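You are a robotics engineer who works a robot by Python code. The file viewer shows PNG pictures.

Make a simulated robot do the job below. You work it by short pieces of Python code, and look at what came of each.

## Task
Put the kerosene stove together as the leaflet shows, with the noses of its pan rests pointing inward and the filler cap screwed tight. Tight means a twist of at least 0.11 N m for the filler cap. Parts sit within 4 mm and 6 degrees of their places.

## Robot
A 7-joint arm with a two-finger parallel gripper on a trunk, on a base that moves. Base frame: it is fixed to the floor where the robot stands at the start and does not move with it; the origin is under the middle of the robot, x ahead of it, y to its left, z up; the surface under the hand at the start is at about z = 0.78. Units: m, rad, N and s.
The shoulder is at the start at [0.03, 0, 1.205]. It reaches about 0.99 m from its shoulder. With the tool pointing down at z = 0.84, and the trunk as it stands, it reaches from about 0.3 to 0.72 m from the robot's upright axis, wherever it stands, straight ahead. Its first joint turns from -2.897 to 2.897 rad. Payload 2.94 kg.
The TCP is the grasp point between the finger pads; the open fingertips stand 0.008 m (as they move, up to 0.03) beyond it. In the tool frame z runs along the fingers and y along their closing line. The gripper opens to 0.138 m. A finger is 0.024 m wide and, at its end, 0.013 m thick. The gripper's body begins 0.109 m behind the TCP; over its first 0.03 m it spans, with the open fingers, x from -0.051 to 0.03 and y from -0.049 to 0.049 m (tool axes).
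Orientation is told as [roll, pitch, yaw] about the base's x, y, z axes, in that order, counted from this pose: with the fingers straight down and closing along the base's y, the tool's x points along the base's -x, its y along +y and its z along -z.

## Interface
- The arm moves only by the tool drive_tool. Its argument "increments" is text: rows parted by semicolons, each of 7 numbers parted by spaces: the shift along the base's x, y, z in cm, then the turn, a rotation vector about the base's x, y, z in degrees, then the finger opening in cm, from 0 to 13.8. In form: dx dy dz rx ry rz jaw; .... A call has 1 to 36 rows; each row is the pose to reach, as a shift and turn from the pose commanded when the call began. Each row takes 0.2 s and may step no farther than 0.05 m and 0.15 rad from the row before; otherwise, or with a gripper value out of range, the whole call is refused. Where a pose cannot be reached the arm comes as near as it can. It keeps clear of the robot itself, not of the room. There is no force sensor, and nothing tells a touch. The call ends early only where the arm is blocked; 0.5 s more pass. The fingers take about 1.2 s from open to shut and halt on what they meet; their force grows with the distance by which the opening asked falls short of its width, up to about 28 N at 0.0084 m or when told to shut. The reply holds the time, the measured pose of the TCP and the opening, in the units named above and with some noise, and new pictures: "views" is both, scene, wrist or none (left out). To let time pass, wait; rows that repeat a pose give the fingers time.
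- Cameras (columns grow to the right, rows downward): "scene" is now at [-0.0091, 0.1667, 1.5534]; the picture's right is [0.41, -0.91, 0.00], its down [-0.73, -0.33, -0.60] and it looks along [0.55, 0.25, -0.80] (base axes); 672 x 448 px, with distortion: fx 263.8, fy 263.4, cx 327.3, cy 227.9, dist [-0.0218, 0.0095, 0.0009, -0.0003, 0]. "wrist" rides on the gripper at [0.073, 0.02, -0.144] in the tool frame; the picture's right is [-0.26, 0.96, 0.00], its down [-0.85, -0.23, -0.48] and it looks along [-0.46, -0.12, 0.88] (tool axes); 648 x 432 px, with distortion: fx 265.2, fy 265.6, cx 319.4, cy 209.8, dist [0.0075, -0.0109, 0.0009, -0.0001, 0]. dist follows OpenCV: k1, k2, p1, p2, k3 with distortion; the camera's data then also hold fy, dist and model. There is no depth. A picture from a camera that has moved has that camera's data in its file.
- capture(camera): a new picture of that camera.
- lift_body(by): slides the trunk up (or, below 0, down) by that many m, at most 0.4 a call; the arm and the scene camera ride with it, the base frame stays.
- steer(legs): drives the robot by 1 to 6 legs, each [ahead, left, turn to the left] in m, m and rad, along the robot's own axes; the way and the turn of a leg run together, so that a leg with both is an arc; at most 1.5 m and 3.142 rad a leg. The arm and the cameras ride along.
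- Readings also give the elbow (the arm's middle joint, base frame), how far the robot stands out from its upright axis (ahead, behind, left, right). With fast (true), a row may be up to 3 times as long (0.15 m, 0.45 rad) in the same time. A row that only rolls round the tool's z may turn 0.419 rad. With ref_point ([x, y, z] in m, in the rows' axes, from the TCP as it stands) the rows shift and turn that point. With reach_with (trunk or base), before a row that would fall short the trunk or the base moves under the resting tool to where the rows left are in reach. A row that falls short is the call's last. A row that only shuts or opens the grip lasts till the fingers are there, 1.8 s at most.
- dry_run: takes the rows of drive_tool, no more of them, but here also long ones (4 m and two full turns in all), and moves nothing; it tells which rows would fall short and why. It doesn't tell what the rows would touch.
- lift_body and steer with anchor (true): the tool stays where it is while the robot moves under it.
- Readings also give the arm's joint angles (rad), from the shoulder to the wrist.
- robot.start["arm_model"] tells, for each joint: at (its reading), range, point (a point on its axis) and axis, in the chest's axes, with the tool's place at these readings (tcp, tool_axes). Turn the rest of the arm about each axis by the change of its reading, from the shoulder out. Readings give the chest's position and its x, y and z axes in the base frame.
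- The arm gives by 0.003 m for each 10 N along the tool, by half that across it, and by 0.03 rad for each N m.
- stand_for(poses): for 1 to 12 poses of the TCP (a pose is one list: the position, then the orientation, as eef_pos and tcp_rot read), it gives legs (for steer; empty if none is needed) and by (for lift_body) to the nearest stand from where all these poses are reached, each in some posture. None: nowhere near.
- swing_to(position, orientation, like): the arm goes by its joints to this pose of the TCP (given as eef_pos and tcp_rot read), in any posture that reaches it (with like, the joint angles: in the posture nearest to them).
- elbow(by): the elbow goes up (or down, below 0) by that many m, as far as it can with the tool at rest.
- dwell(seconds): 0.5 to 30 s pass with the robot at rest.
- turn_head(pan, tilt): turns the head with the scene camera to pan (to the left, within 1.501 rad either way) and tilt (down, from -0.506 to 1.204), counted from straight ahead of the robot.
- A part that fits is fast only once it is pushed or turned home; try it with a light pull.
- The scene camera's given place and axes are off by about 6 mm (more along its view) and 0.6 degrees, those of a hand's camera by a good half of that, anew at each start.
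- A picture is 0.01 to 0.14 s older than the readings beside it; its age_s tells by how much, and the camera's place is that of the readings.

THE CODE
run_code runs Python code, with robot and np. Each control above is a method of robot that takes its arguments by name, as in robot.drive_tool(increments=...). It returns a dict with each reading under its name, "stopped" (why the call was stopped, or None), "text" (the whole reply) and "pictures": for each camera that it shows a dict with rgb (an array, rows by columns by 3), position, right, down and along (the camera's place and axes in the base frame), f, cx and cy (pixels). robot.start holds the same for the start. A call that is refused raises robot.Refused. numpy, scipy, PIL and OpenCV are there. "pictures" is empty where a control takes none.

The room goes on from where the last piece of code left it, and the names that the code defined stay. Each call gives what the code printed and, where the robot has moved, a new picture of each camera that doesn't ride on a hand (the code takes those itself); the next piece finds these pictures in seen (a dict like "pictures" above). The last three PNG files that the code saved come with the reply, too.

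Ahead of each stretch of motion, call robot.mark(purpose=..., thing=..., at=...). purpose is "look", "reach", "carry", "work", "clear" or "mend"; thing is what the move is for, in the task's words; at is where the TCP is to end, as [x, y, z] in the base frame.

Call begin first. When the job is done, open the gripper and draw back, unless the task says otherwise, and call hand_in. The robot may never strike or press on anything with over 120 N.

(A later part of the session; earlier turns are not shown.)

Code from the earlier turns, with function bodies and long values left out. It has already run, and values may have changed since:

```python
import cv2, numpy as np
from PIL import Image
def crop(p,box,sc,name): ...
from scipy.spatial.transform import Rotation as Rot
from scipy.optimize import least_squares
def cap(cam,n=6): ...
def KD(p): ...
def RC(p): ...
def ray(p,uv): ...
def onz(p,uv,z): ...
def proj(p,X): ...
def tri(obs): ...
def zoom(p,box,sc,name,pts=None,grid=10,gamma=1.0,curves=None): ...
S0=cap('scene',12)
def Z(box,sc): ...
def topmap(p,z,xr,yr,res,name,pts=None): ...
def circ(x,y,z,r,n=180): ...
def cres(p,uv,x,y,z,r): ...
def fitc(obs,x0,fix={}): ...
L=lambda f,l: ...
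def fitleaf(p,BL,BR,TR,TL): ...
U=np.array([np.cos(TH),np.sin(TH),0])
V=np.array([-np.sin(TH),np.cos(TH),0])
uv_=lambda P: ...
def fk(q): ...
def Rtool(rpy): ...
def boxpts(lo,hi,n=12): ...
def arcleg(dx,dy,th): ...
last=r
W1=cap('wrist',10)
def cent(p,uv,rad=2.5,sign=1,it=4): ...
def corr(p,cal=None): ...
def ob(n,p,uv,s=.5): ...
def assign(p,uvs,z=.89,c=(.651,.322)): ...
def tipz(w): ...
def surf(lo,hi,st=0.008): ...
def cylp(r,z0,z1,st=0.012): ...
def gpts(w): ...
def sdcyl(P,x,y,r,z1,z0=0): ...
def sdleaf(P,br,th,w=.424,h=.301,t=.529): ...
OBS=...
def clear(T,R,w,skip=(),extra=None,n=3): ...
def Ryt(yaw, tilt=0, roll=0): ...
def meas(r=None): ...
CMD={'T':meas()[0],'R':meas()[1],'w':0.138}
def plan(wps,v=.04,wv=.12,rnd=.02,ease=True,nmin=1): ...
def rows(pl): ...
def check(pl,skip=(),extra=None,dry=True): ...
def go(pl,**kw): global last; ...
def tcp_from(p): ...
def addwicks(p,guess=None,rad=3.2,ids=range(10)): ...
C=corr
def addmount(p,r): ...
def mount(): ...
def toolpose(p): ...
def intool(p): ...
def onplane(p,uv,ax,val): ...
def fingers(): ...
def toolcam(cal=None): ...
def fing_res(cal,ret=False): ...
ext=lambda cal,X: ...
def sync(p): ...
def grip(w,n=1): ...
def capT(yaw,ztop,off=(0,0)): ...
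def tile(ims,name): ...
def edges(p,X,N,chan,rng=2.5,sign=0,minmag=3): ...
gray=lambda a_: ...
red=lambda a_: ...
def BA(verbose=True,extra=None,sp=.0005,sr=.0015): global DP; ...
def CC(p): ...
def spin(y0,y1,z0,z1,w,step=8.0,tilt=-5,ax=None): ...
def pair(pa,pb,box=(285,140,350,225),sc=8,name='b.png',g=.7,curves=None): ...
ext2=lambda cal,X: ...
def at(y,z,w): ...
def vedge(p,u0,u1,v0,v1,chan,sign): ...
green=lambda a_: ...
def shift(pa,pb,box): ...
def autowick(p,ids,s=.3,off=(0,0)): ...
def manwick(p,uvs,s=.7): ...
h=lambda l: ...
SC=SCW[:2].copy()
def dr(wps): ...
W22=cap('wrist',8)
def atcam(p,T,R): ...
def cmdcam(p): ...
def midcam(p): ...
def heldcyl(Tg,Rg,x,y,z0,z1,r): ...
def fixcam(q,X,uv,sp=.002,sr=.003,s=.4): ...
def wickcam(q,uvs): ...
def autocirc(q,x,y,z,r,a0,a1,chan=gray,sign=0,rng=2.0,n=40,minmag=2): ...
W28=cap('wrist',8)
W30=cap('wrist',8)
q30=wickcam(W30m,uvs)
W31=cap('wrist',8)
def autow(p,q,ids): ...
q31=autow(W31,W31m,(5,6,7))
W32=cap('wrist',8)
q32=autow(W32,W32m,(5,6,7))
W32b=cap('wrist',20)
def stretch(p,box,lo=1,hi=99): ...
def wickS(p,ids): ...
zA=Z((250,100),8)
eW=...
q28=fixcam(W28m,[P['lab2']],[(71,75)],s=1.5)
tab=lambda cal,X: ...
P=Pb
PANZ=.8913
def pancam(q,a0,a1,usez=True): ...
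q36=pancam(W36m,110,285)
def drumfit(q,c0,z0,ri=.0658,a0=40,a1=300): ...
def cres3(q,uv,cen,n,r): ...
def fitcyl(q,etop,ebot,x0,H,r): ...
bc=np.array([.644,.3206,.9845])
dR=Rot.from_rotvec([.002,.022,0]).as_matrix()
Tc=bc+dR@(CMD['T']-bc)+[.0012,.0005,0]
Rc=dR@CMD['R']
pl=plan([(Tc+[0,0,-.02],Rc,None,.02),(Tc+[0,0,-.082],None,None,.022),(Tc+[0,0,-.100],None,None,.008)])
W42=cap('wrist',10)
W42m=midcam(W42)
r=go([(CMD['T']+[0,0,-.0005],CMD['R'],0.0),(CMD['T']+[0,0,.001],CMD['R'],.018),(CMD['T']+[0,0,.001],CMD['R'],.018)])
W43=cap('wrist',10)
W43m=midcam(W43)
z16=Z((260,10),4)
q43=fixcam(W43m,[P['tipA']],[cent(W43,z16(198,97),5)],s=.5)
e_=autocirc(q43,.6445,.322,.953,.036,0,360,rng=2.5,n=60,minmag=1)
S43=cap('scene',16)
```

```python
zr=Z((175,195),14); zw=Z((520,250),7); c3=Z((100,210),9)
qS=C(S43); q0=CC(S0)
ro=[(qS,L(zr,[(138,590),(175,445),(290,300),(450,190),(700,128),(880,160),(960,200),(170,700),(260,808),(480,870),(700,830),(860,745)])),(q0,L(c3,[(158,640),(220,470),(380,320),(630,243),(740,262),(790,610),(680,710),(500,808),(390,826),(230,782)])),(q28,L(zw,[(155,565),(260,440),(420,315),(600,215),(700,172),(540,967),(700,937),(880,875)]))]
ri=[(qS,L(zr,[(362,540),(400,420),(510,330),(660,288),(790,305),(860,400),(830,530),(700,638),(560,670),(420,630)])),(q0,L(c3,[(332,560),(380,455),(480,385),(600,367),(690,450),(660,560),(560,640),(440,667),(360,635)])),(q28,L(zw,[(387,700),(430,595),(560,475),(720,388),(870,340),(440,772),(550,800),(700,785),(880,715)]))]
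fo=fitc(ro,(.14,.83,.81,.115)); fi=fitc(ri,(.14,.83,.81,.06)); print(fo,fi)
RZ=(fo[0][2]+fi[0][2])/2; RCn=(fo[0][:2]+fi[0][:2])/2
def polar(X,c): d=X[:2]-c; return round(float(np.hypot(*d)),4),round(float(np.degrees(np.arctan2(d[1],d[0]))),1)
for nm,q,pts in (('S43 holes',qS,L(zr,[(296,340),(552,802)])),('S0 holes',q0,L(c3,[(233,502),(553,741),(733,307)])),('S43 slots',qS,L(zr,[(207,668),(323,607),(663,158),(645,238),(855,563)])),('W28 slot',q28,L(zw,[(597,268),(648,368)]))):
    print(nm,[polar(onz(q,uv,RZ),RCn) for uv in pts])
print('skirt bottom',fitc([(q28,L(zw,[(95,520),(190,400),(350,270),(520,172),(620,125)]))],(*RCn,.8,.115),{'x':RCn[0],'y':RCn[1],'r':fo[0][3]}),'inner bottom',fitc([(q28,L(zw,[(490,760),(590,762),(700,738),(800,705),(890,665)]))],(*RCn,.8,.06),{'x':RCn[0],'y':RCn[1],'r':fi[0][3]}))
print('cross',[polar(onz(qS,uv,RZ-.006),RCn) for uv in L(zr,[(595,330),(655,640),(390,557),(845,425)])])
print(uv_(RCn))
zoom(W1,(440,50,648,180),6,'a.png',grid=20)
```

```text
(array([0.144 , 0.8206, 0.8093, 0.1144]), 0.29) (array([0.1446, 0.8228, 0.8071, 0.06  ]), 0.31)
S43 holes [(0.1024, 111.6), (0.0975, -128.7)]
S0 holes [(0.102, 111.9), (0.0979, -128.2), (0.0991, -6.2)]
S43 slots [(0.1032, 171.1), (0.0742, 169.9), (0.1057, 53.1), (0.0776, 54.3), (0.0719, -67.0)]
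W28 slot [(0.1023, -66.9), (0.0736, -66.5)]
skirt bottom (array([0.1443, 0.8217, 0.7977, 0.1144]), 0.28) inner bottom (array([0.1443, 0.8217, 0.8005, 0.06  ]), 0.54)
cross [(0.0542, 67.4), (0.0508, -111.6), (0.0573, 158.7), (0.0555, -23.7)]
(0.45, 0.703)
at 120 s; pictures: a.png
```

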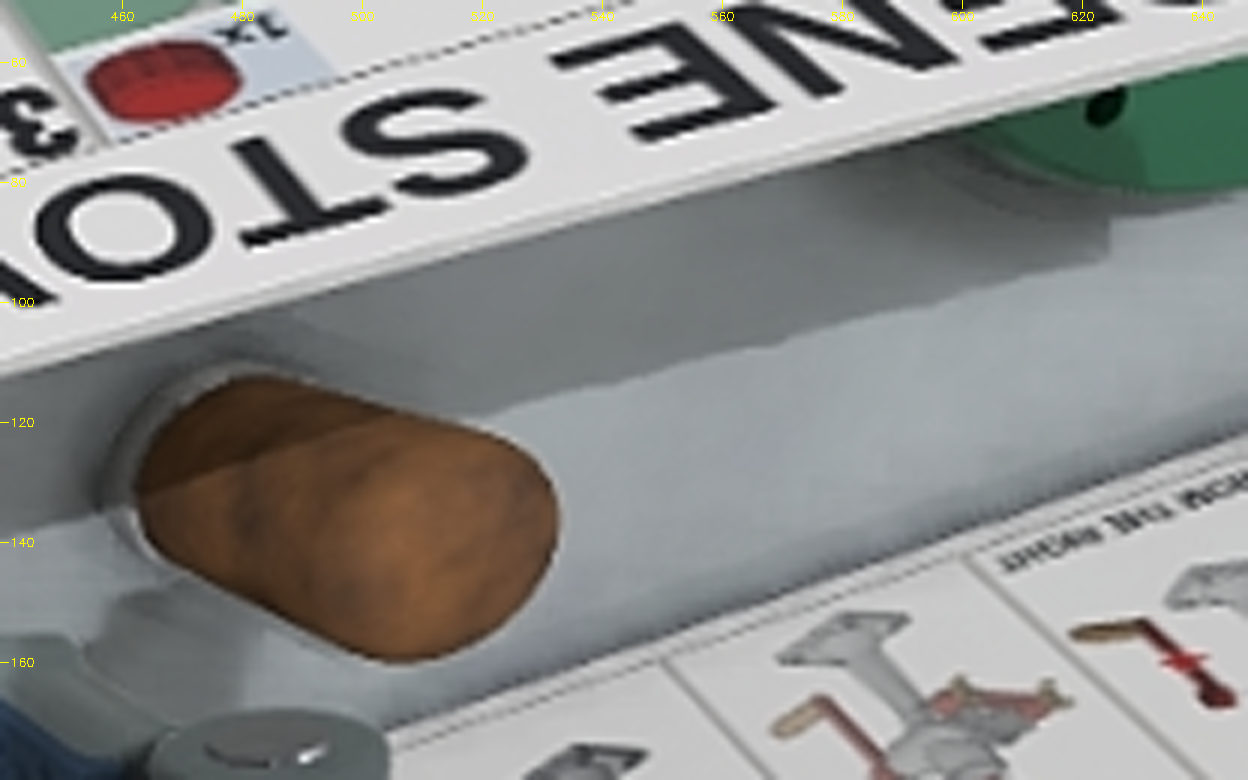

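```python
OBS['drumP']=lambda P:sdcyl(P,*SC,.071,.991)
OBS['brown']=lambda P:sdcyl(P,.345,.655,.04,.93)
RC0=np.array([.144,.822]); dirv=lambda a_:np.array([np.cos(np.radians(a_)),np.sin(np.radians(a_))])
for yaw in (113,-67):
    R=Ryt(yaw); T=np.r_[RC0+.0875*dirv(-157),.825]
    q=atcam(W43,T,R); print(yaw,clear(T,R,.075,skip=('table',)),'holes',proj(q,np.array([np.r_[RC0+.1*dirv(a_),.808] for a_ in (112,-128,-8)])).round(),'slots',proj(q,np.array([np.r_[RC0+.09*dirv(a_),.808] for a_ in (52,172,-68)])).round())
for yaw in (113,-67):
  for u_,v_ in ((.452,.036),(.495,.036),(.538,.036)):
    T=u_*U+v_*V+[0,0,.835]; print(yaw,u_,clear(T,Ryt(yaw),.03,skip=('table',),n=2))
```

```text
113 [(0.0958, 'cam', 'leaf'), (0.1299, 'body', 'leaf'), (0.1416, 'wrist', 'leaf')] holes [[251. 323.]
 [297. 126.]
 [ 44. 194.]] slots [[136. 294.]
 [322. 256.]
 [125.  94.]]
-67 [(0.1089, 'body', 'leaf'), (0.1416, 'wrist', 'leaf'), (0.1457, 'fing', 'leaf')] holes [[450. -38.]
 [336. 255.]
 [585. 204.]] slots [[603.  51.]
 [315. 125.]
 [455. 273.]]
113 0.452 [(-0.0127, 'cam', 'filter'), (0.0315, 'body', 'leaf')]
113 0.495 [(-0.0029, 'cam', 'filter'), (0.0318, 'body', 'leaf')]
113 0.538 [(0.0139, 'cam', 'filter'), (0.0317, 'fing', 'tank')]
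-67 0.452 [(-0.0119, 'cam', 'leaf'), (0.0363, 'body', 'filter')]
-67 0.495 [(0.0271, 'cam', 'leaf'), (0.0373, 'body', 'filter')]
-67 0.538 [(0.0317, 'fing', 'tank'), (0.0337, 'fing', 'capon')]
at 120 s; pictures: none, as the robot has not moved
```

```python
T_=CMD['T'].copy()
pl=plan([(T_+[0,0,.045],None,.018,.025),((.63,.31,1.11),Ryt(58),.035)]); check(pl)
r=go(pl)
Rg=Ryt(113); Tg=np.r_[RC0+.0875*dirv(-157),.8245]
robot.mark(purpose='reach',thing='top ring',at=Tg.round(4).tolist())
prev=(np.array(last['chest position']),np.array(last['chest axes']))
r=robot.steer(legs=[[0,.13,0]]); last=r; print(r['text'])
def rebase(prev,r):
    p0,A0=prev; p1,A1=np.array(r['chest position']),np.array(r['chest axes']); dth=np.arctan2(A1[0,1],A1[0,0])-np.arctan2(A0[0,1],A0[0,0]); Rz=Rot.from_euler('z',dth).as_matrix()
    CMD['T']=p1+Rz@(CMD['T']-p0); CMD['R']=Rz@CMD['R']; print('rebased; err',((meas()[0]-CMD['T'])*1000).round(1),Rot.from_matrix(meas()[1]@CMD['R'].T).as_rotvec(degrees=True).round(2))
rebase(prev,r)
W44=cap('wrist',8); S44=cap('scene',12); zoom(W44,(0,0,648,432),2,'a.png',grid=50,gamma=.8,pts=proj(C(W44),np.array([P['tipA'],P['tipB']])))
```

```text
rows 6 clear [((-0.0064, 0), ('tip', 'drumP')), ((0.0117, 0), ('tip', 'outerP')), ((0.0175, 0), ('fing', 'drumP')), ((0.0322, 0), ('tip', 'innerP')), ((0.0357, 0), ('fing', 'outerP'))]
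every row is in reach
t 122.5 pos [0.6313 0.3087 1.1091] err mm [ 1.3 -1.3 -0.9] rot err [ 0.22 -0.07 -0.25] w 0.035 q [-0.012, 0.623, 0.185, 1.328, -0.113, 1.197, -0.415] elbow [0.3474, 0.1214, 1.4741] trunk 1.2029
t: 124.4
eef_pos: [0.581, 0.4261, 1.1098]
tcp_rot: [0.0, -0.003, 1.006]
gripper_width: 0.035
joint angles: [-0.012, 0.623, 0.185, 1.328, -0.113, 1.197, -0.415]
elbow: [0.2979, 0.2438, 1.4734]
trunk travel left (down, up): [-0.424, 0.03]
robot x, y, heading: [0.0544, 0.1324, 0.389]
stands out: [0.652, 0.283, 0.283, 0.283]
chest position: [0.0542, 0.1312, 1.2037]
chest axes: [[0.926, 0.3775, 0.0], [-0.3775, 0.926, 0.0002], [0.0001, -0.0001, 1.0]]
head pan, tilt: [0.421, 0.925]
rebased; err [ 0.2 -3.5 -1. ] [ 0.15 -0.09 -0.16]
at 124 s; pictures: scene, a.png
```

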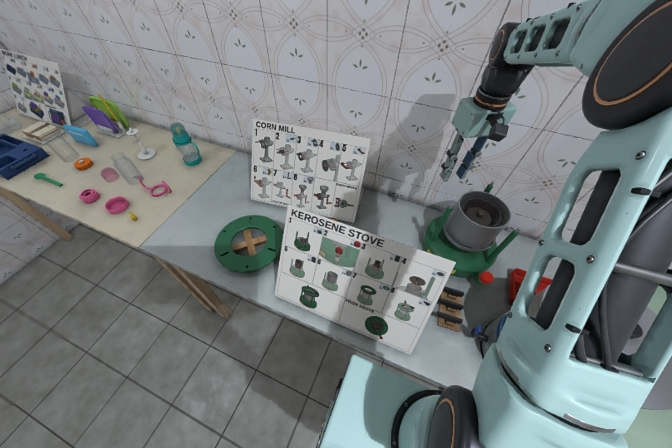

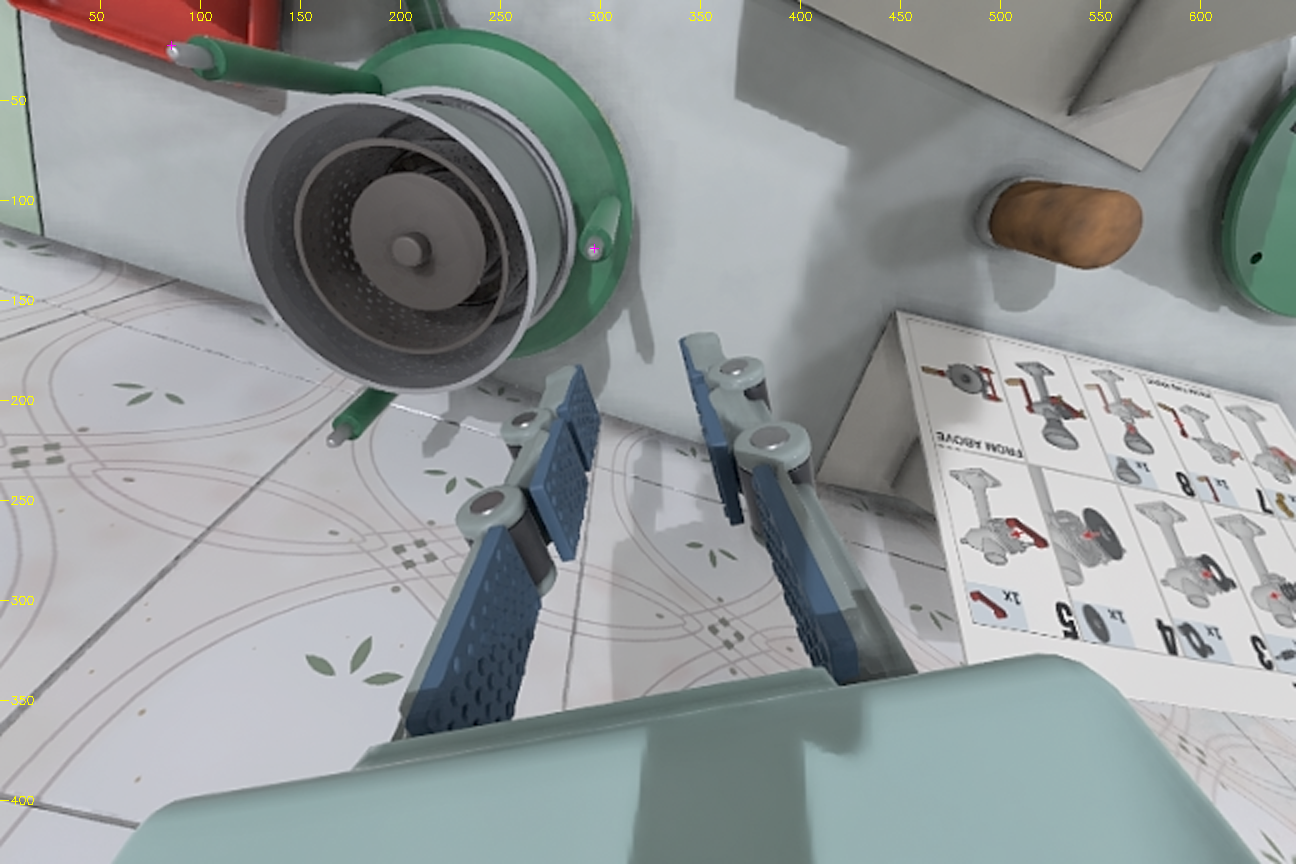

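```python
CMD['T']=CMD['T']+[.0002,-.0022,-.0005]
zoom(W44,(70,10,320,235),5,'a.png',grid=20,gamma=.8)
pl=plan([((.40,.56,1.115),Ryt(76),.05),((.17,.73,1.105),Ryt(100),.07),(Tg+[.01,-.005,.17],Ryt(111),.078),(Tg+[0,0,.045],Rg,.078,.035)],v=.045); check(pl)
```

```text
rows 20 clear [((0.0384, 10), ('tip', 'leaf')), ((0.0624, 10), ('fing', 'leaf')), ((0.0626, 19), ('tip', 'table')), ((0.0733, 0), ('tip', 'legs')), ((0.0866, 19), ('fing', 'table'))]
every row is in reach
at 124 s; pictures: scene, a.png
```

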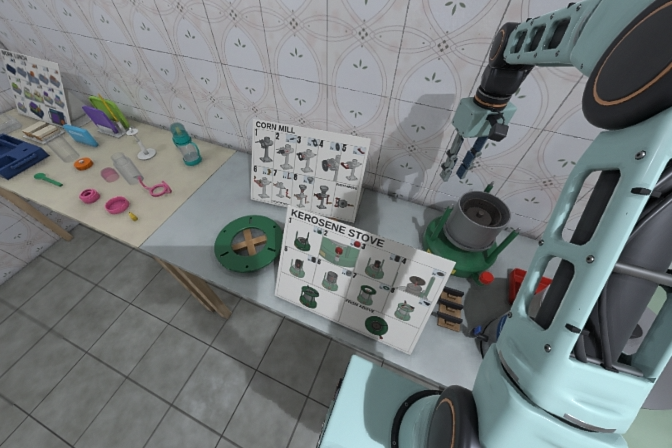

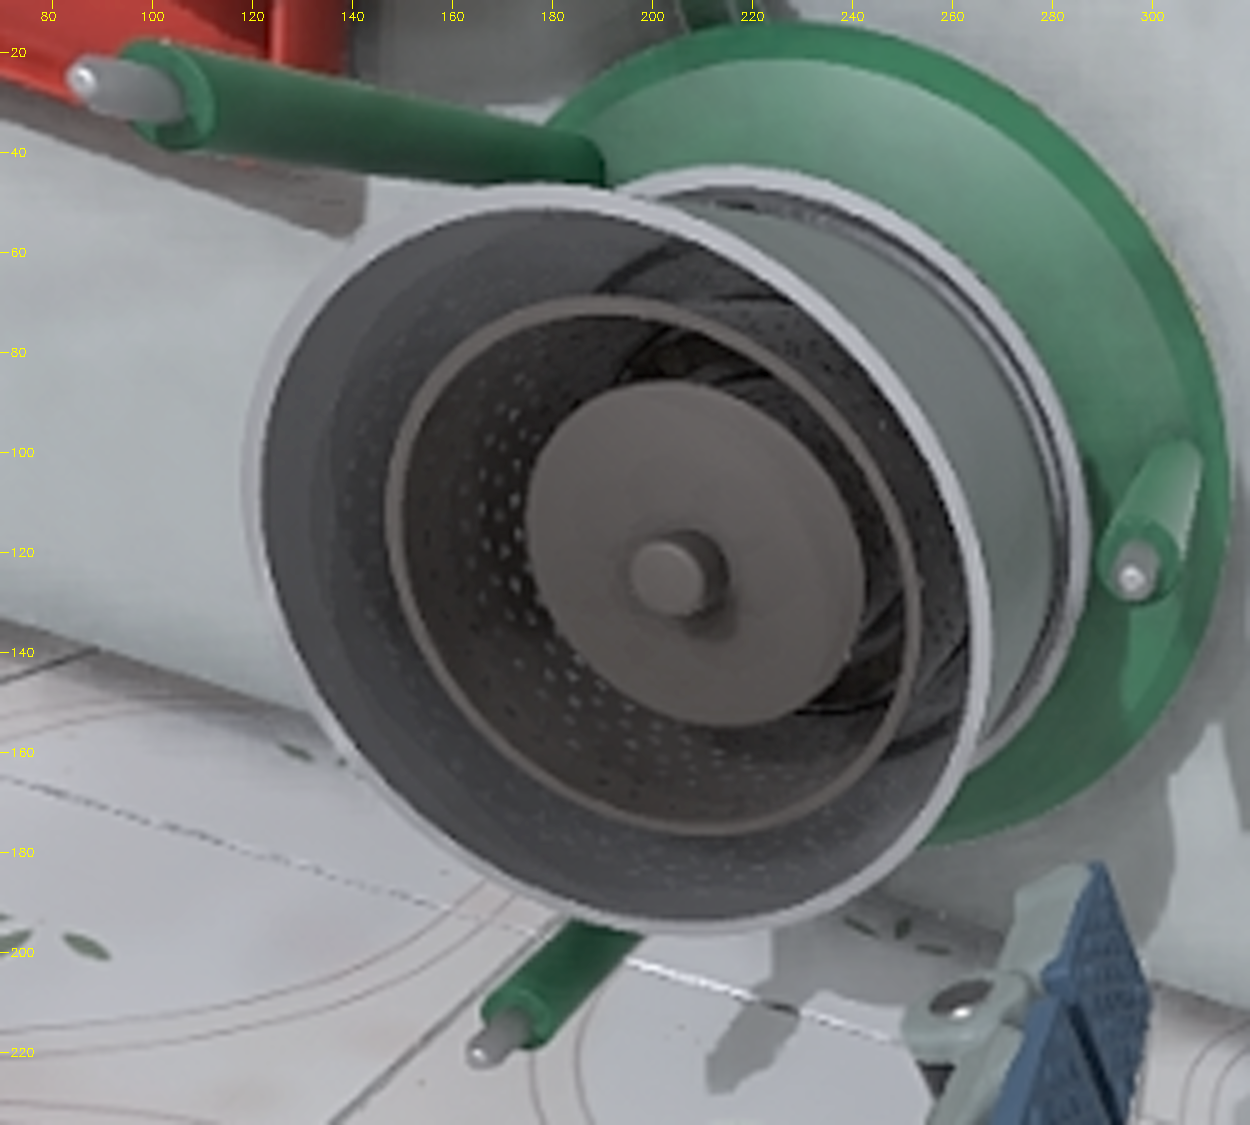

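```python
z17=Z((70,10),5)
q44=fixcam(C(W44),[P['tipA'],P['tipB'],P['shA'],P['shB']],[z17(82,78),z17(1131,577),z17(166,94),z17(1139,561)],s=.4)
tC=onz(q44,z17(481,1055),P['tipA'][2]); print('tipC',tC,polar(tC,SC),polar(P['tipA'],SC),polar(P['tipB'],SC),(tC+P['tipA']+P['tipB'])/3)
e_=autocirc(q44,*SC,PANZ,.0783,140,230,rng=2.5,n=30); print('pan',fitc([(q44,e_)],(*SC,PANZ,.0783),{'r':.0783,'z':PANZ}))
od=[(q,drumfit(q,SC,.99,a0=a0,a1=a1)[1]) for q,a0,a1 in ((q43,40,300),(q44,0,360))]; print('drum',fitc(od,(*SC,.99,.066)))
os_=[(q,autocirc(q,*SC,.973,.0505,a0,a1,rng=2,sign=1,n=60)) for q,a0,a1 in ((q43,20,300),(q44,0,360))]; print('outer',fitc(os_,(*SC,.973,.05)))
ol=[(q,autocirc(q,.6442,.322,.953,.036,0,360,rng=1.8,sign=-1,n=60,minmag=2)) for q in (q43,q44,q36)]; print('lid',fitc(ol,(*SC,.953,.036)),fitc(ol+[(q32,eW)],(*SC,.953,.036)))
print('knob',tri([(q44,z17(666,577)),(q32,zA(535,712)),(q43,(413.6,159.5+1.0)),(q36,Z((200,30),4)(481,723))]))
```

```text
fixcam [-1.4 -0.2  0.9] [-1.2  1.  -1.5] res 0.31
tipC [0.7395797  0.35025752 1.01068798] (0.0983, 17.3) (0.0998, -103.5) (0.1, 137.2) [0.64480416 0.32110477 1.01065895]
pan (array([0.6452, 0.321 , 0.8913, 0.0783]), 0.68)
drum (array([0.6472, 0.3211, 0.9877, 0.0671]), 0.39)
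outer (array([0.6459, 0.3214, 0.9737, 0.0502]), 0.38)
lid (array([0.6437, 0.3213, 0.955 , 0.0357]), 0.41) (array([0.6437, 0.3213, 0.955 , 0.0357]), 0.42)
knob (array([0.64451391, 0.32130004, 0.97060184]), [array([0.3, 0.4]), array([-1. , -0.3]), array([0.8, 0.3]), array([-0.4, -0.4])])
at 124 s; pictures: none, as the robot has not moved
```

```python
def unroll(q,p,c0,r,z0,z1,a0,a1,res=.0001):
    an=np.radians(np.arange(a0,a1,np.degrees(res/r))); zs=np.arange(z1,z0,-res); A,Zz=np.meshgrid(an,zs)
    X=np.c_[c0[0]+r*np.cos(A.ravel()),c0[1]+r*np.sin(A.ravel()),Zz.ravel()]; uv=np.concatenate([proj(q,X[i:i+50000]) for i in range(0,len(X),50000)])
    return cv2.remap(p['rgb'],uv[:,0].reshape(A.shape).astype(np.float32),uv[:,1].reshape(A.shape).astype(np.float32),cv2.INTER_CUBIC)
ims=[]
for q,p in ((q30,W30),(q31,W31),(q32,W32b)):
    q=dict(q); q['rgb']=stretch(p,(280,105,355,140))['rgb']; im=topmap(q,.90,(.59,.66),(.27,.37),.00012,'/tmp/t.bmp'); ims.append(im)
Image.fromarray(np.concatenate(ims,0)).save('a.png')
g=[cv2.cvtColor(i,cv2.COLOR_RGB2GRAY).astype(np.float32) for i in ims]
def sh(A,B,box):
    x0,y0,x1,y1=box; M=np.array([[1,0,x0],[0,1,y0]],np.float32); cc,M=cv2.findTransformECC(A[y0:y1,x0:x1],B,M,cv2.MOTION_TRANSLATION,(3,100,1e-6),None,1); return ((M[:,2]-[x0,y0])*.12).round(2),round(cc,2)
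print('sleeve wall',shift(W31,W32,(298,116,335,126)),'wick ring',shift(W31,W32,(275,96,350,112)),'knob',shift(W31,W32,(308,168,324,182)),'lid left edge',shift(W31,W32,(262,152,276,178)))
```

```text
sleeve wall (array([-0.51,  0.15]), 0.828) wick ring (array([-1.09,  0.35]), 0.987) knob (array([0.47, 0.07]), 0.986) lid left edge (array([0.01, 2.02]), 0.974)
at 124 s; pictures: a.png
```

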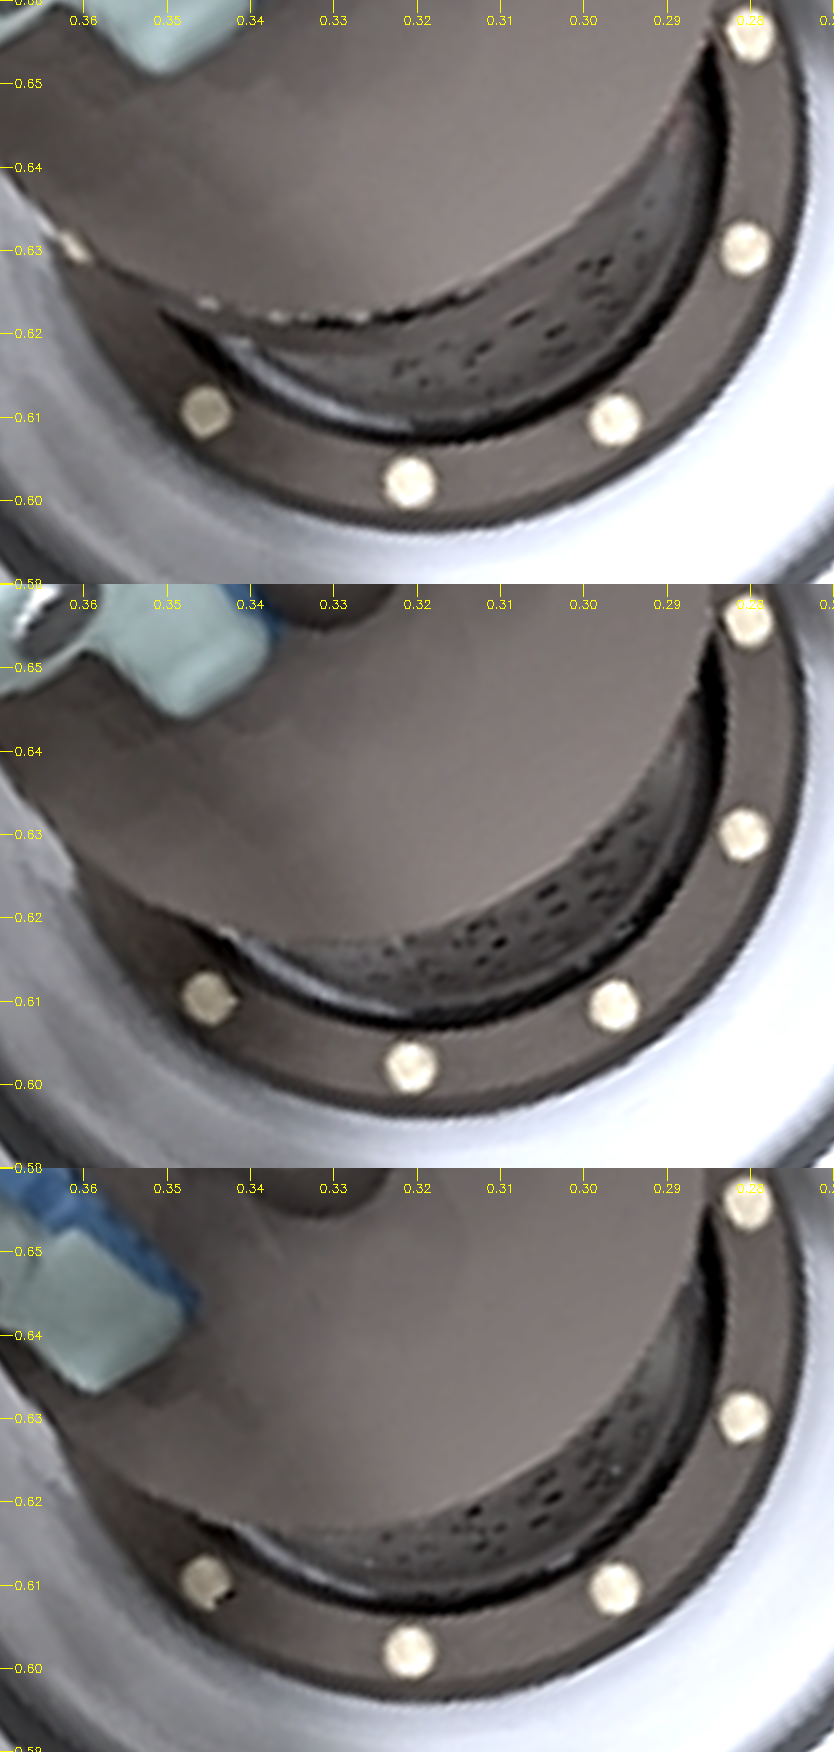

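```python
SC=np.array([.6452,.321]); PIN=[np.r_[SC+.0998*dirv(a_),1.0108] for a_ in (-103.0,137.0,17.0)]; LEG=[p_[:2] for p_ in PIN]
r=go(pl)
W45=cap('wrist',10); W45m=midcam(W45); W45c=cmdcam(W45); print(toolpose(W45)[0]-CMD['T'])
zoom(W45,(0,0,648,432),2,'a.png',grid=50,gamma=.8,curves=[proj(W45m,circ(*RC0,.808,.115,90)),proj(W45m,circ(*RC0,.808,.06,60))])
```

```text
t 128.9 pos [0.0642 0.7861 0.8696] err mm [ 0.7 -1.7  0.1] rot err [-0.11 -0.04 -0.41] w 0.0773 q [-1.023, 1.182, 0.382, 1.058, -0.429, 0.977, -0.15] elbow [0.1223, 0.485, 1.3124] trunk 1.2037
[ 3.90659953e-03 -1.95716236e-03 -7.44031561e-05]
at 129 s; pictures: scene, a.png
```

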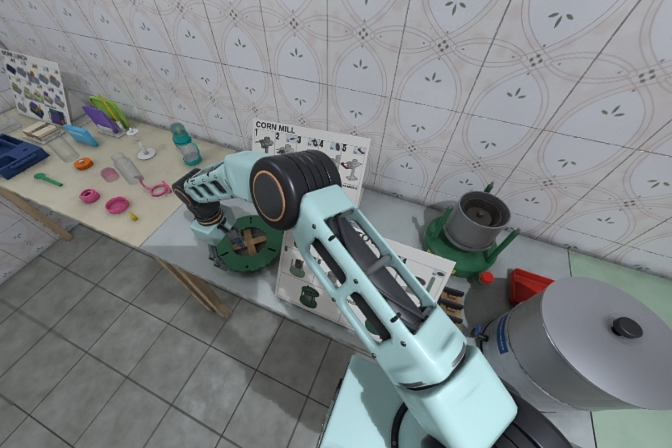

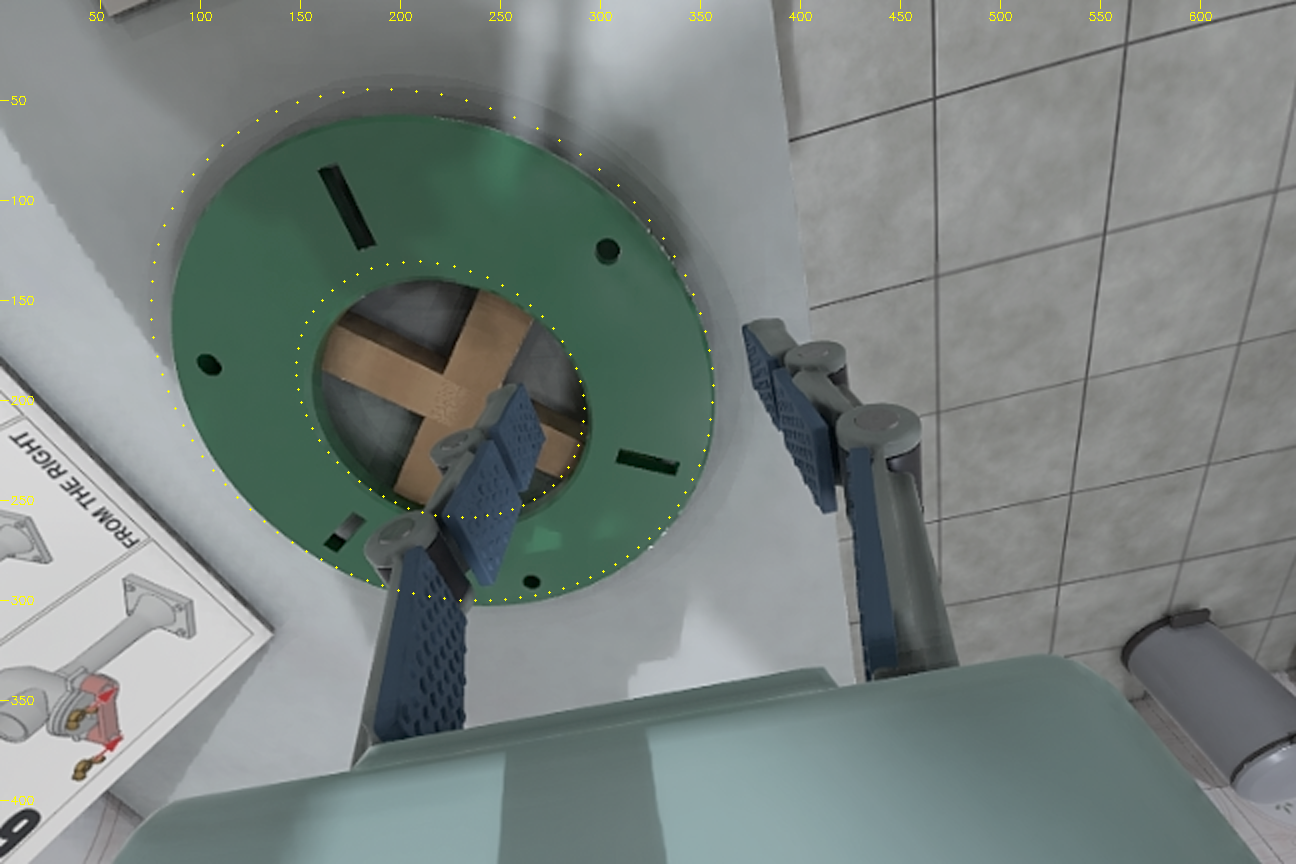

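```python
hs=[cent(W45,uv,rad,-1,6) for uv,rad in zip(h([(608,250),(209,364),(531,581)]),(7,7,5))]; print(hs)
def fitring(q,hs,x0,idx=(0,1,2),rr=.0998):
    f=lambda v:np.concatenate([proj(q,np.r_[v[:2]+rr*dirv(v[3]+120*k),v[2]])-uv for k,uv in zip(idx,hs)])
    r_=least_squares(f,x0,x_scale=[1e-3,1e-3,1e-3,1]); return r_.x.round(4),r_.fun.round(2)
fm=fitring(W45m,hs,[*RC0,.8,-128]); fc=fitring(W45c,hs,[*RC0,.8,-128]); print(fm,fc)
z_=fm[0][2]; c_=fm[0][:2]
eo=autocirc(W45m,*c_,z_,.114,0,360,chan=green,rng=5,sign=-1,n=90); ei=autocirc(W45m,*c_,z_,.06,0,360,chan=green,rng=5,sign=1,n=90)
def fitrob(obs,x0,fix):
    for it in range(3):
        f=fitc(obs,x0,fix); obs=[(q,np.array(uv)[np.abs(cres(q,uv,*f[0]))<max(.5,2*f[1])]) for q,uv in obs]; x0=f[0]
    return f
print(fitrob([(W45m,eo)],(*c_,z_,.114),{'z':z_}),fitrob([(W45m,ei)],(*c_,z_,.06),{'z':z_}))
print('two-view',tri([(W45m,hs[0]),(qS,zr(552,802)),(q0,c3(553,741))]),tri([(W45m,hs[2]),(qS,zr(296,340)),(q0,c3(233,502))]))
zoom(W45,(80,50,370,310),4,'a.png',grid=20,gamma=.7,curves=[proj(W45m,circ(*c_,z_,.114,90)),proj(W45m,circ(*c_,z_,.06,60))])
```

```text
[array([303.49349464, 124.87104669]), array([104.39675456, 182.08250061]), array([265.40186106, 290.51580249])]
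(array([   0.1415,    0.8293,    0.8056, -127.2874]), array([-0.03,  0.31, -0.29, -0.1 ,  0.41, -0.3 ])) (array([   0.14  ,    0.8307,    0.8056, -127.0092]), array([ 0.01,  0.36, -0.36, -0.06,  0.44, -0.42]))
(array([0.1408, 0.8282, 0.8056, 0.1142]), 0.26) (array([0.1408, 0.8277, 0.8056, 0.0585]), 0.62)
two-view (array([0.08309177, 0.74999825, 0.80227293]), [array([-2.5, -0.7]), array([-0.1,  0.2]), array([-0.5,  0.3])]) (array([0.10762176, 0.93565384, 0.79035225]), [array([-1.9, -1.3]), array([-0.3,  0. ]), array([-0.6,  0.2])])
at 129 s; pictures: a.png
```

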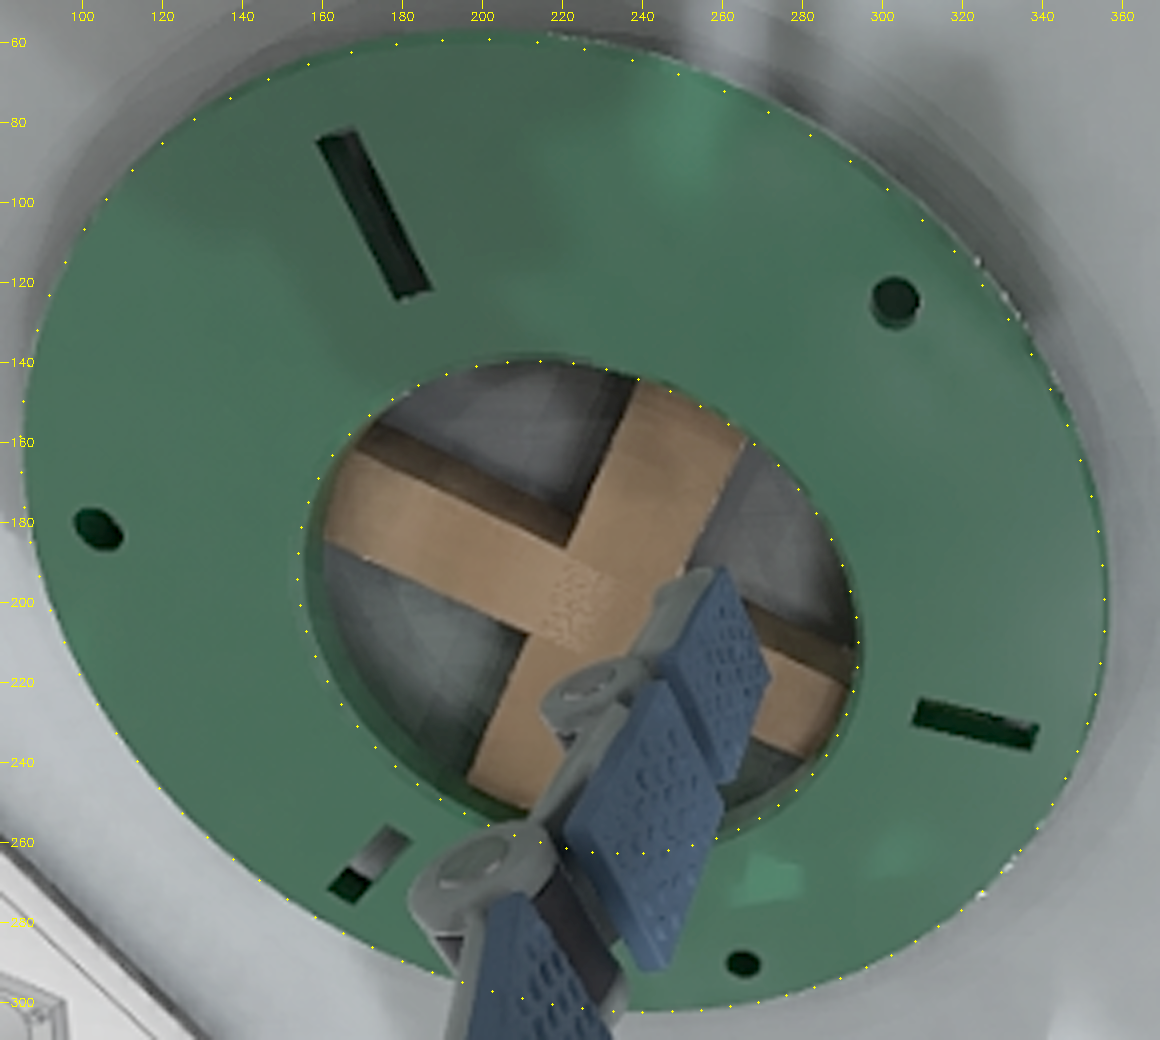

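```python
RCc=np.array([.1395,.8297]); Tg=np.r_[RCc+.0864*dirv(-157),.8225]
pl=plan([(Tg+[0,0,.025],Rg,.074,.02),(Tg,Rg,.072,.015)]); pl+=[(Tg,Rg,.044),(Tg,Rg,.044)]; check(pl)
r=go(pl)
W46=cap('wrist',10); W46m=midcam(W46); W46c=cmdcam(W46)
zoom(W46,(0,0,648,432),2,'a.png',grid=50,gamma=.8,curves=[proj(W46c,circ(*RCc,.8056,.1145,90)),proj(W46c,circ(*RCc,.8056,.059,60))])
```

```text
rows 7 clear [((0.0126, 5), ('tip', 'table')), ((0.0366, 5), ('fing', 'table')), ((0.1018, 4), ('cam', 'leaf')), ((0.1339, 0), ('body', 'leaf')), ((0.148, 0), ('fing', 'leaf'))]
every row is in reach
t 131.0 pos [0.0612 0.7952 0.8217] err mm [ 1.2 -0.7 -0.8] rot err [ 0.16  0.07 -0.3 ] w 0.0569 q [-1.047, 1.295, 0.368, 0.962, -0.44, 0.949, -0.162] elbow [0.1172, 0.4945, 1.2723] trunk 1.2037
at 131 s; pictures: scene, a.png
```

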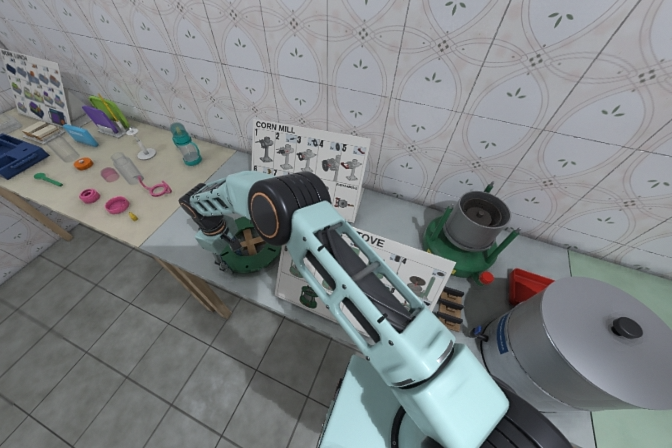

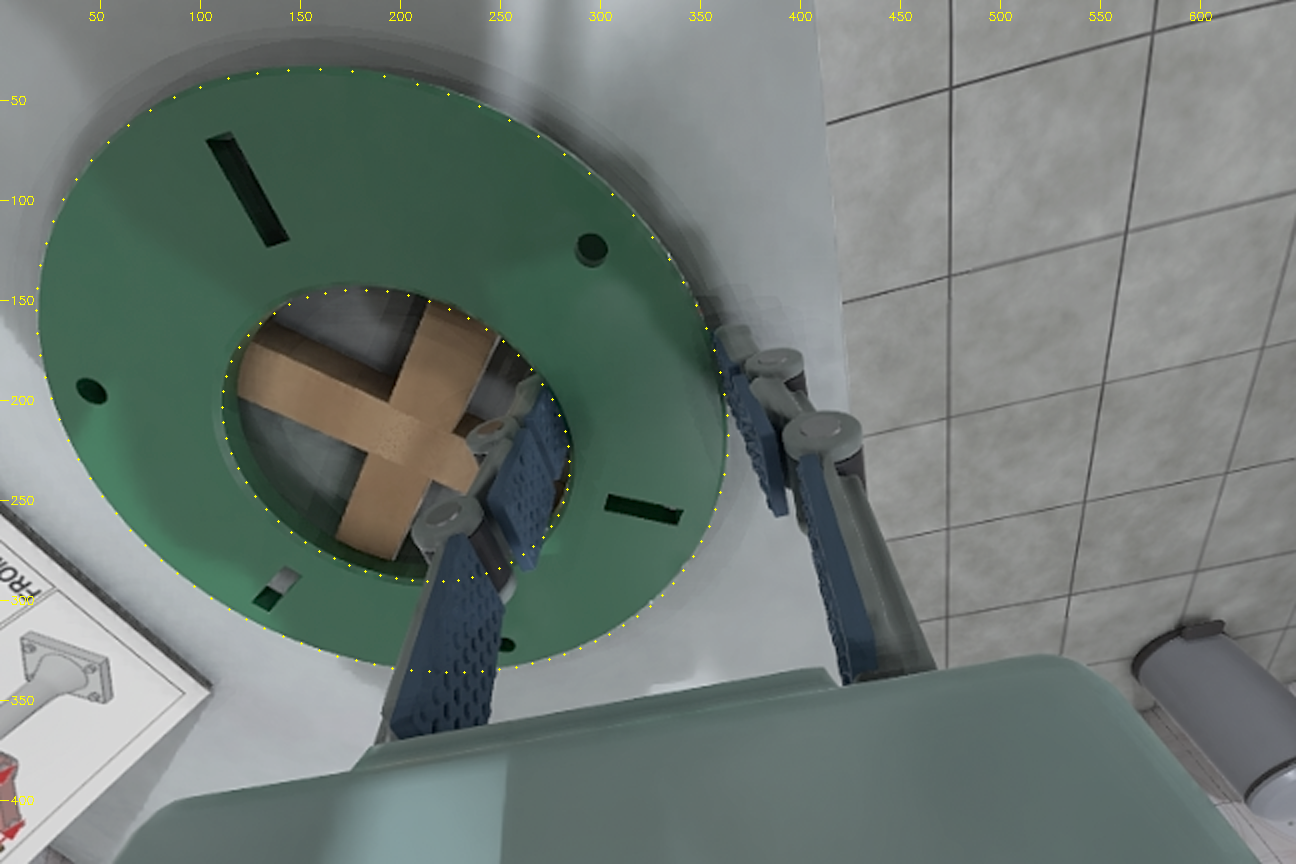

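```python
ringT=(np.r_[RCc,.8056]-CMD['T'])@CMD['R']; print(ringT)
held=np.concatenate([circ(ringT[0],ringT[1],z,.116,48) for z in (ringT[2],ringT[2]+.012)])
Rp=Ryt(113+24.2); Th=np.r_[SC,1.0108+.008+.012]-Rp@ringT; print(Th)
robot.mark(purpose='carry',thing='top ring',at=(Th-[0,0,.03]).round(4).tolist())
pl=plan([(Tg+[0,0,.09],Rg,None,.03)]); r=go(pl)
W47=cap('wrist',10)
def ringpose(p,q,x0,ztop=None):
    # pose of the ring's top face from its two rims, 5 dof, plus turn from holes
    pass
for box in ((285,115,308,136),(34,185,58,206),(98,60,150,128),(298,242,346,266)): print(shift(W46,W47,box))
zoom(W47,(0,0,648,432),2,'a.png',grid=50,gamma=.8)
```

```text
[-2.05812936e-17 -8.64000000e-02  1.69000000e-02]
[0.58649627 0.25760574 1.0477    ]
t 132.4 pos [0.0604 0.7941 0.9102] err mm [ 0.4 -1.8 -2.3] rot err [-0.12  0.44 -0.36] w 0.0569 q [-1.025, 1.134, 0.396, 1.021, -0.403, 1.056, -0.173] elbow [0.1218, 0.4789, 1.3274] trunk 1.2032
Traceback (most recent call last):
  File "code102", line 11, in <module>
    for box in ((285,115,308,136),(34,185,58,206),(98,60,150,128),(298,242,346,266)): print(shift(W46,W47,box))
                                                                                            ~~~~~^^^^^^^^^^^^^
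  File "code41", line 11, in shift
    M=np.array([[1,0,x0],[0,1,y0]],np.float32); cc,M=cv2.findTransformECC(A[y0:y1,x0:x1],B,M,cv2.MOTION_TRANSLATION,(3,100,1e-6),None,1); return (M[:,2]-[x0,y0]).round(2),round(cc,3)
                                                     ~~~~~~~~~~~~~~~~~~~~^^^^^^^^^^^^^^^^^^^^^^^^^^^^^^^^^^^^^^^^^^^^^^^^^^^^^^^^^^^^^^^
cv2.error: OpenCV(4.12.0) /io/opencv/modules/video/src/ecc.cpp:589: error: (-7:Iterations do not converge) The algorithm stopped before its convergence. The correlation is going to be minimized. Images may be uncorrelated or non-overlapped in function 'findTransformECC'
at 132 s; pictures: scene
```

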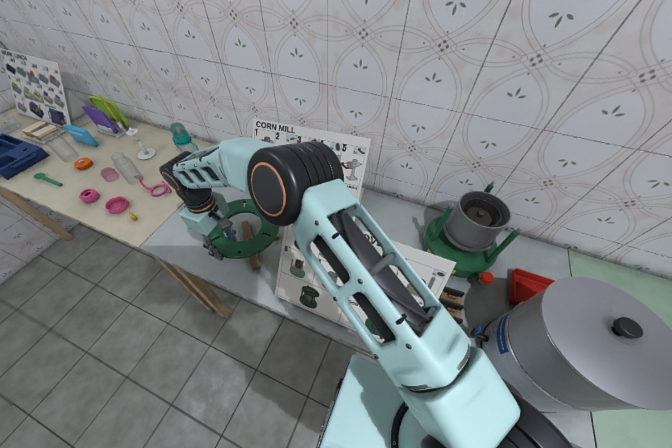

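```python
zoom(W47,(0,20,380,350),3,'a.png',grid=20,gamma=.8,curves=[proj(W46c,circ(*RCc,.8056,.1145,90)),proj(W46c,circ(*RCc,.8056,.059,60))],pts=h([(592,249),(92,391)]))
zoom(W46,(0,20,380,350),3,'b.png',grid=20,gamma=.8,curves=[proj(W46c,circ(*RCc,.8056,.1145,90)),proj(W46c,circ(*RCc,.8056,.059,60))],pts=h([(592,249),(92,391)]))
```

```text
at 132 s; pictures: a.png, b.png
```

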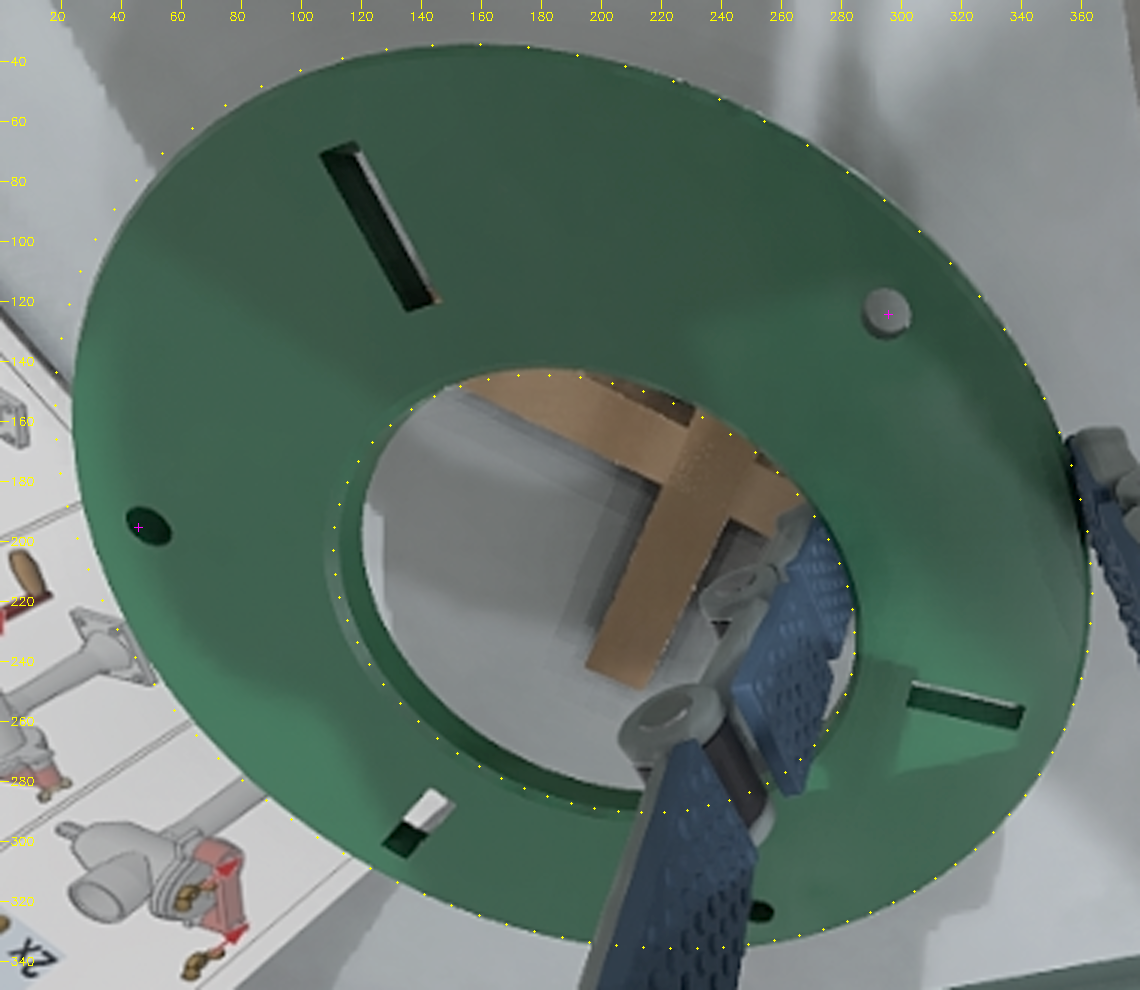

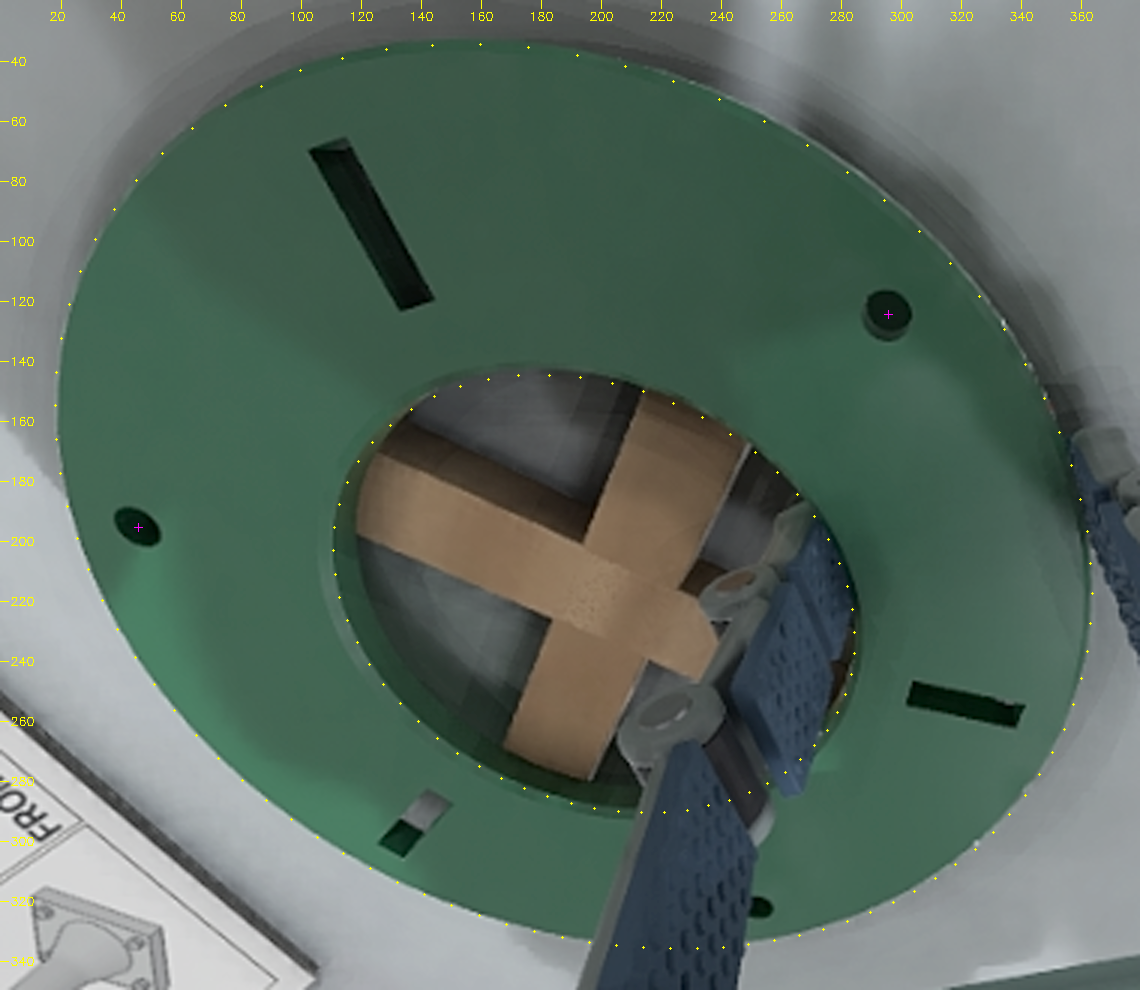

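```python
def Rroll(yaw,roll): return Ryt(yaw)@Rot.from_euler('x',roll,degrees=True).as_matrix()
sag=Rot.from_euler('x',-1.0,degrees=True).as_matrix(); print('ring centre after sag',sag@ringT)
ringT2=sag@ringT; Rp=Rroll(137.2,1.0); Th=np.r_[SC,1.0108+.008+.012]-Rp@ringT2
held2=held@sag.T
pl=plan([(Tg+[0,-.012,.24],Rg,None,.04),((.13,.70,1.125),Rroll(117,.5),None),((.40,.42,1.125),Rroll(130,1),None),(Th+[-.03,.025,.06],Rp,None,.035),(Th+[0,0,.025],Rp,None,.02),(Th,Rp,None,.015)],v=.042)
check([(T,R,.057) for T,R,w in pl],extra=held2)
```

```text
ring centre after sag [-2.05812936e-17 -8.60918952e-02  1.84053140e-02]
rows 28 clear [((0.0145, 27), ('held', 'legs')), ((0.0236, 5), ('held', 'leaf')), ((0.028, 27), ('tip', 'drumP')), ((0.041, 26), ('held', 'wall')), ((0.0433, 27), ('tip', 'legs'))]
every row is in reach
at 132 s; pictures: scene
```

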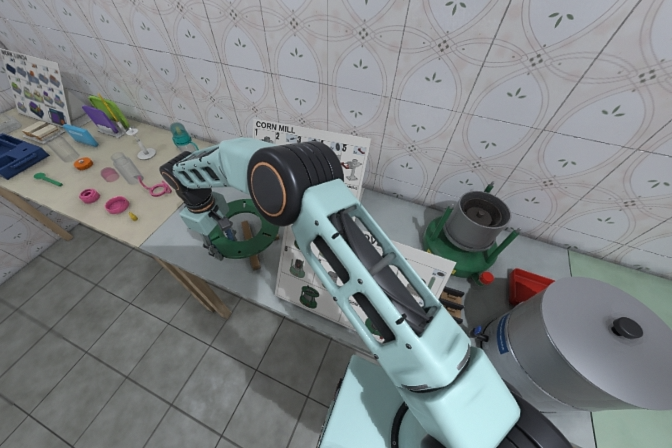

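```python
pl=plan([(Tg+[0,-.004,.265],Rg,None,.04),((.13,.70,1.125),Rroll(117,.5),None),((.40,.42,1.125),Rroll(130,1),None),(Th+[-.03,.025,.06],Rp,None,.035),(Th+[0,0,.025],Rp,None,.02),(Th,Rp,None,.015)],v=.042)
check([(T,R,.057) for T,R,w in pl],extra=held2,dry=False); t_=robot.dry_run(increments=rows(pl))['text']; print(t_)
if 'every row' in t_:
    r=go(pl)
    W48=cap('wrist',12); W48m=midcam(W48); print(toolpose(W48)[0]-CMD['T']); S48=cap('scene',12)
    zoom(W48,(0,20,380,350),3,'a.png',grid=20,gamma=.8,curves=[proj(W48m,circ(*SC,.989,.0665,60)),proj(W48m,circ(.644,.3215,.954,.036,40))],pts=proj(W48m,np.array(PIN)))
    zoom(S48,(410,130,560,270),7,'b.png',gamma=.8,pts=proj(C(S48),np.array(PIN)))
```

```text
rows 29 clear [((0.0145, 28), ('held', 'legs')), ((0.028, 28), ('tip', 'drumP')), ((0.0337, 5), ('held', 'leaf')), ((0.041, 27), ('held', 'wall')), ((0.0433, 28), ('tip', 'legs'))]
every row is in reach
t 138.7 pos [0.588  0.2581 1.046 ] err mm [ 1.5  0.5 -1.7] rot err [-0.14  0.05  0.02] w 0.0569 q [0.377, 0.543, 0.281, 1.669, -0.168, 0.941, -2.047] elbow [0.2979, 0.1534, 1.4909] trunk 1.2013
[ 0.00265221  0.00011311 -0.00135341]
at 139 s; pictures: scene, a.png, b.png
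```

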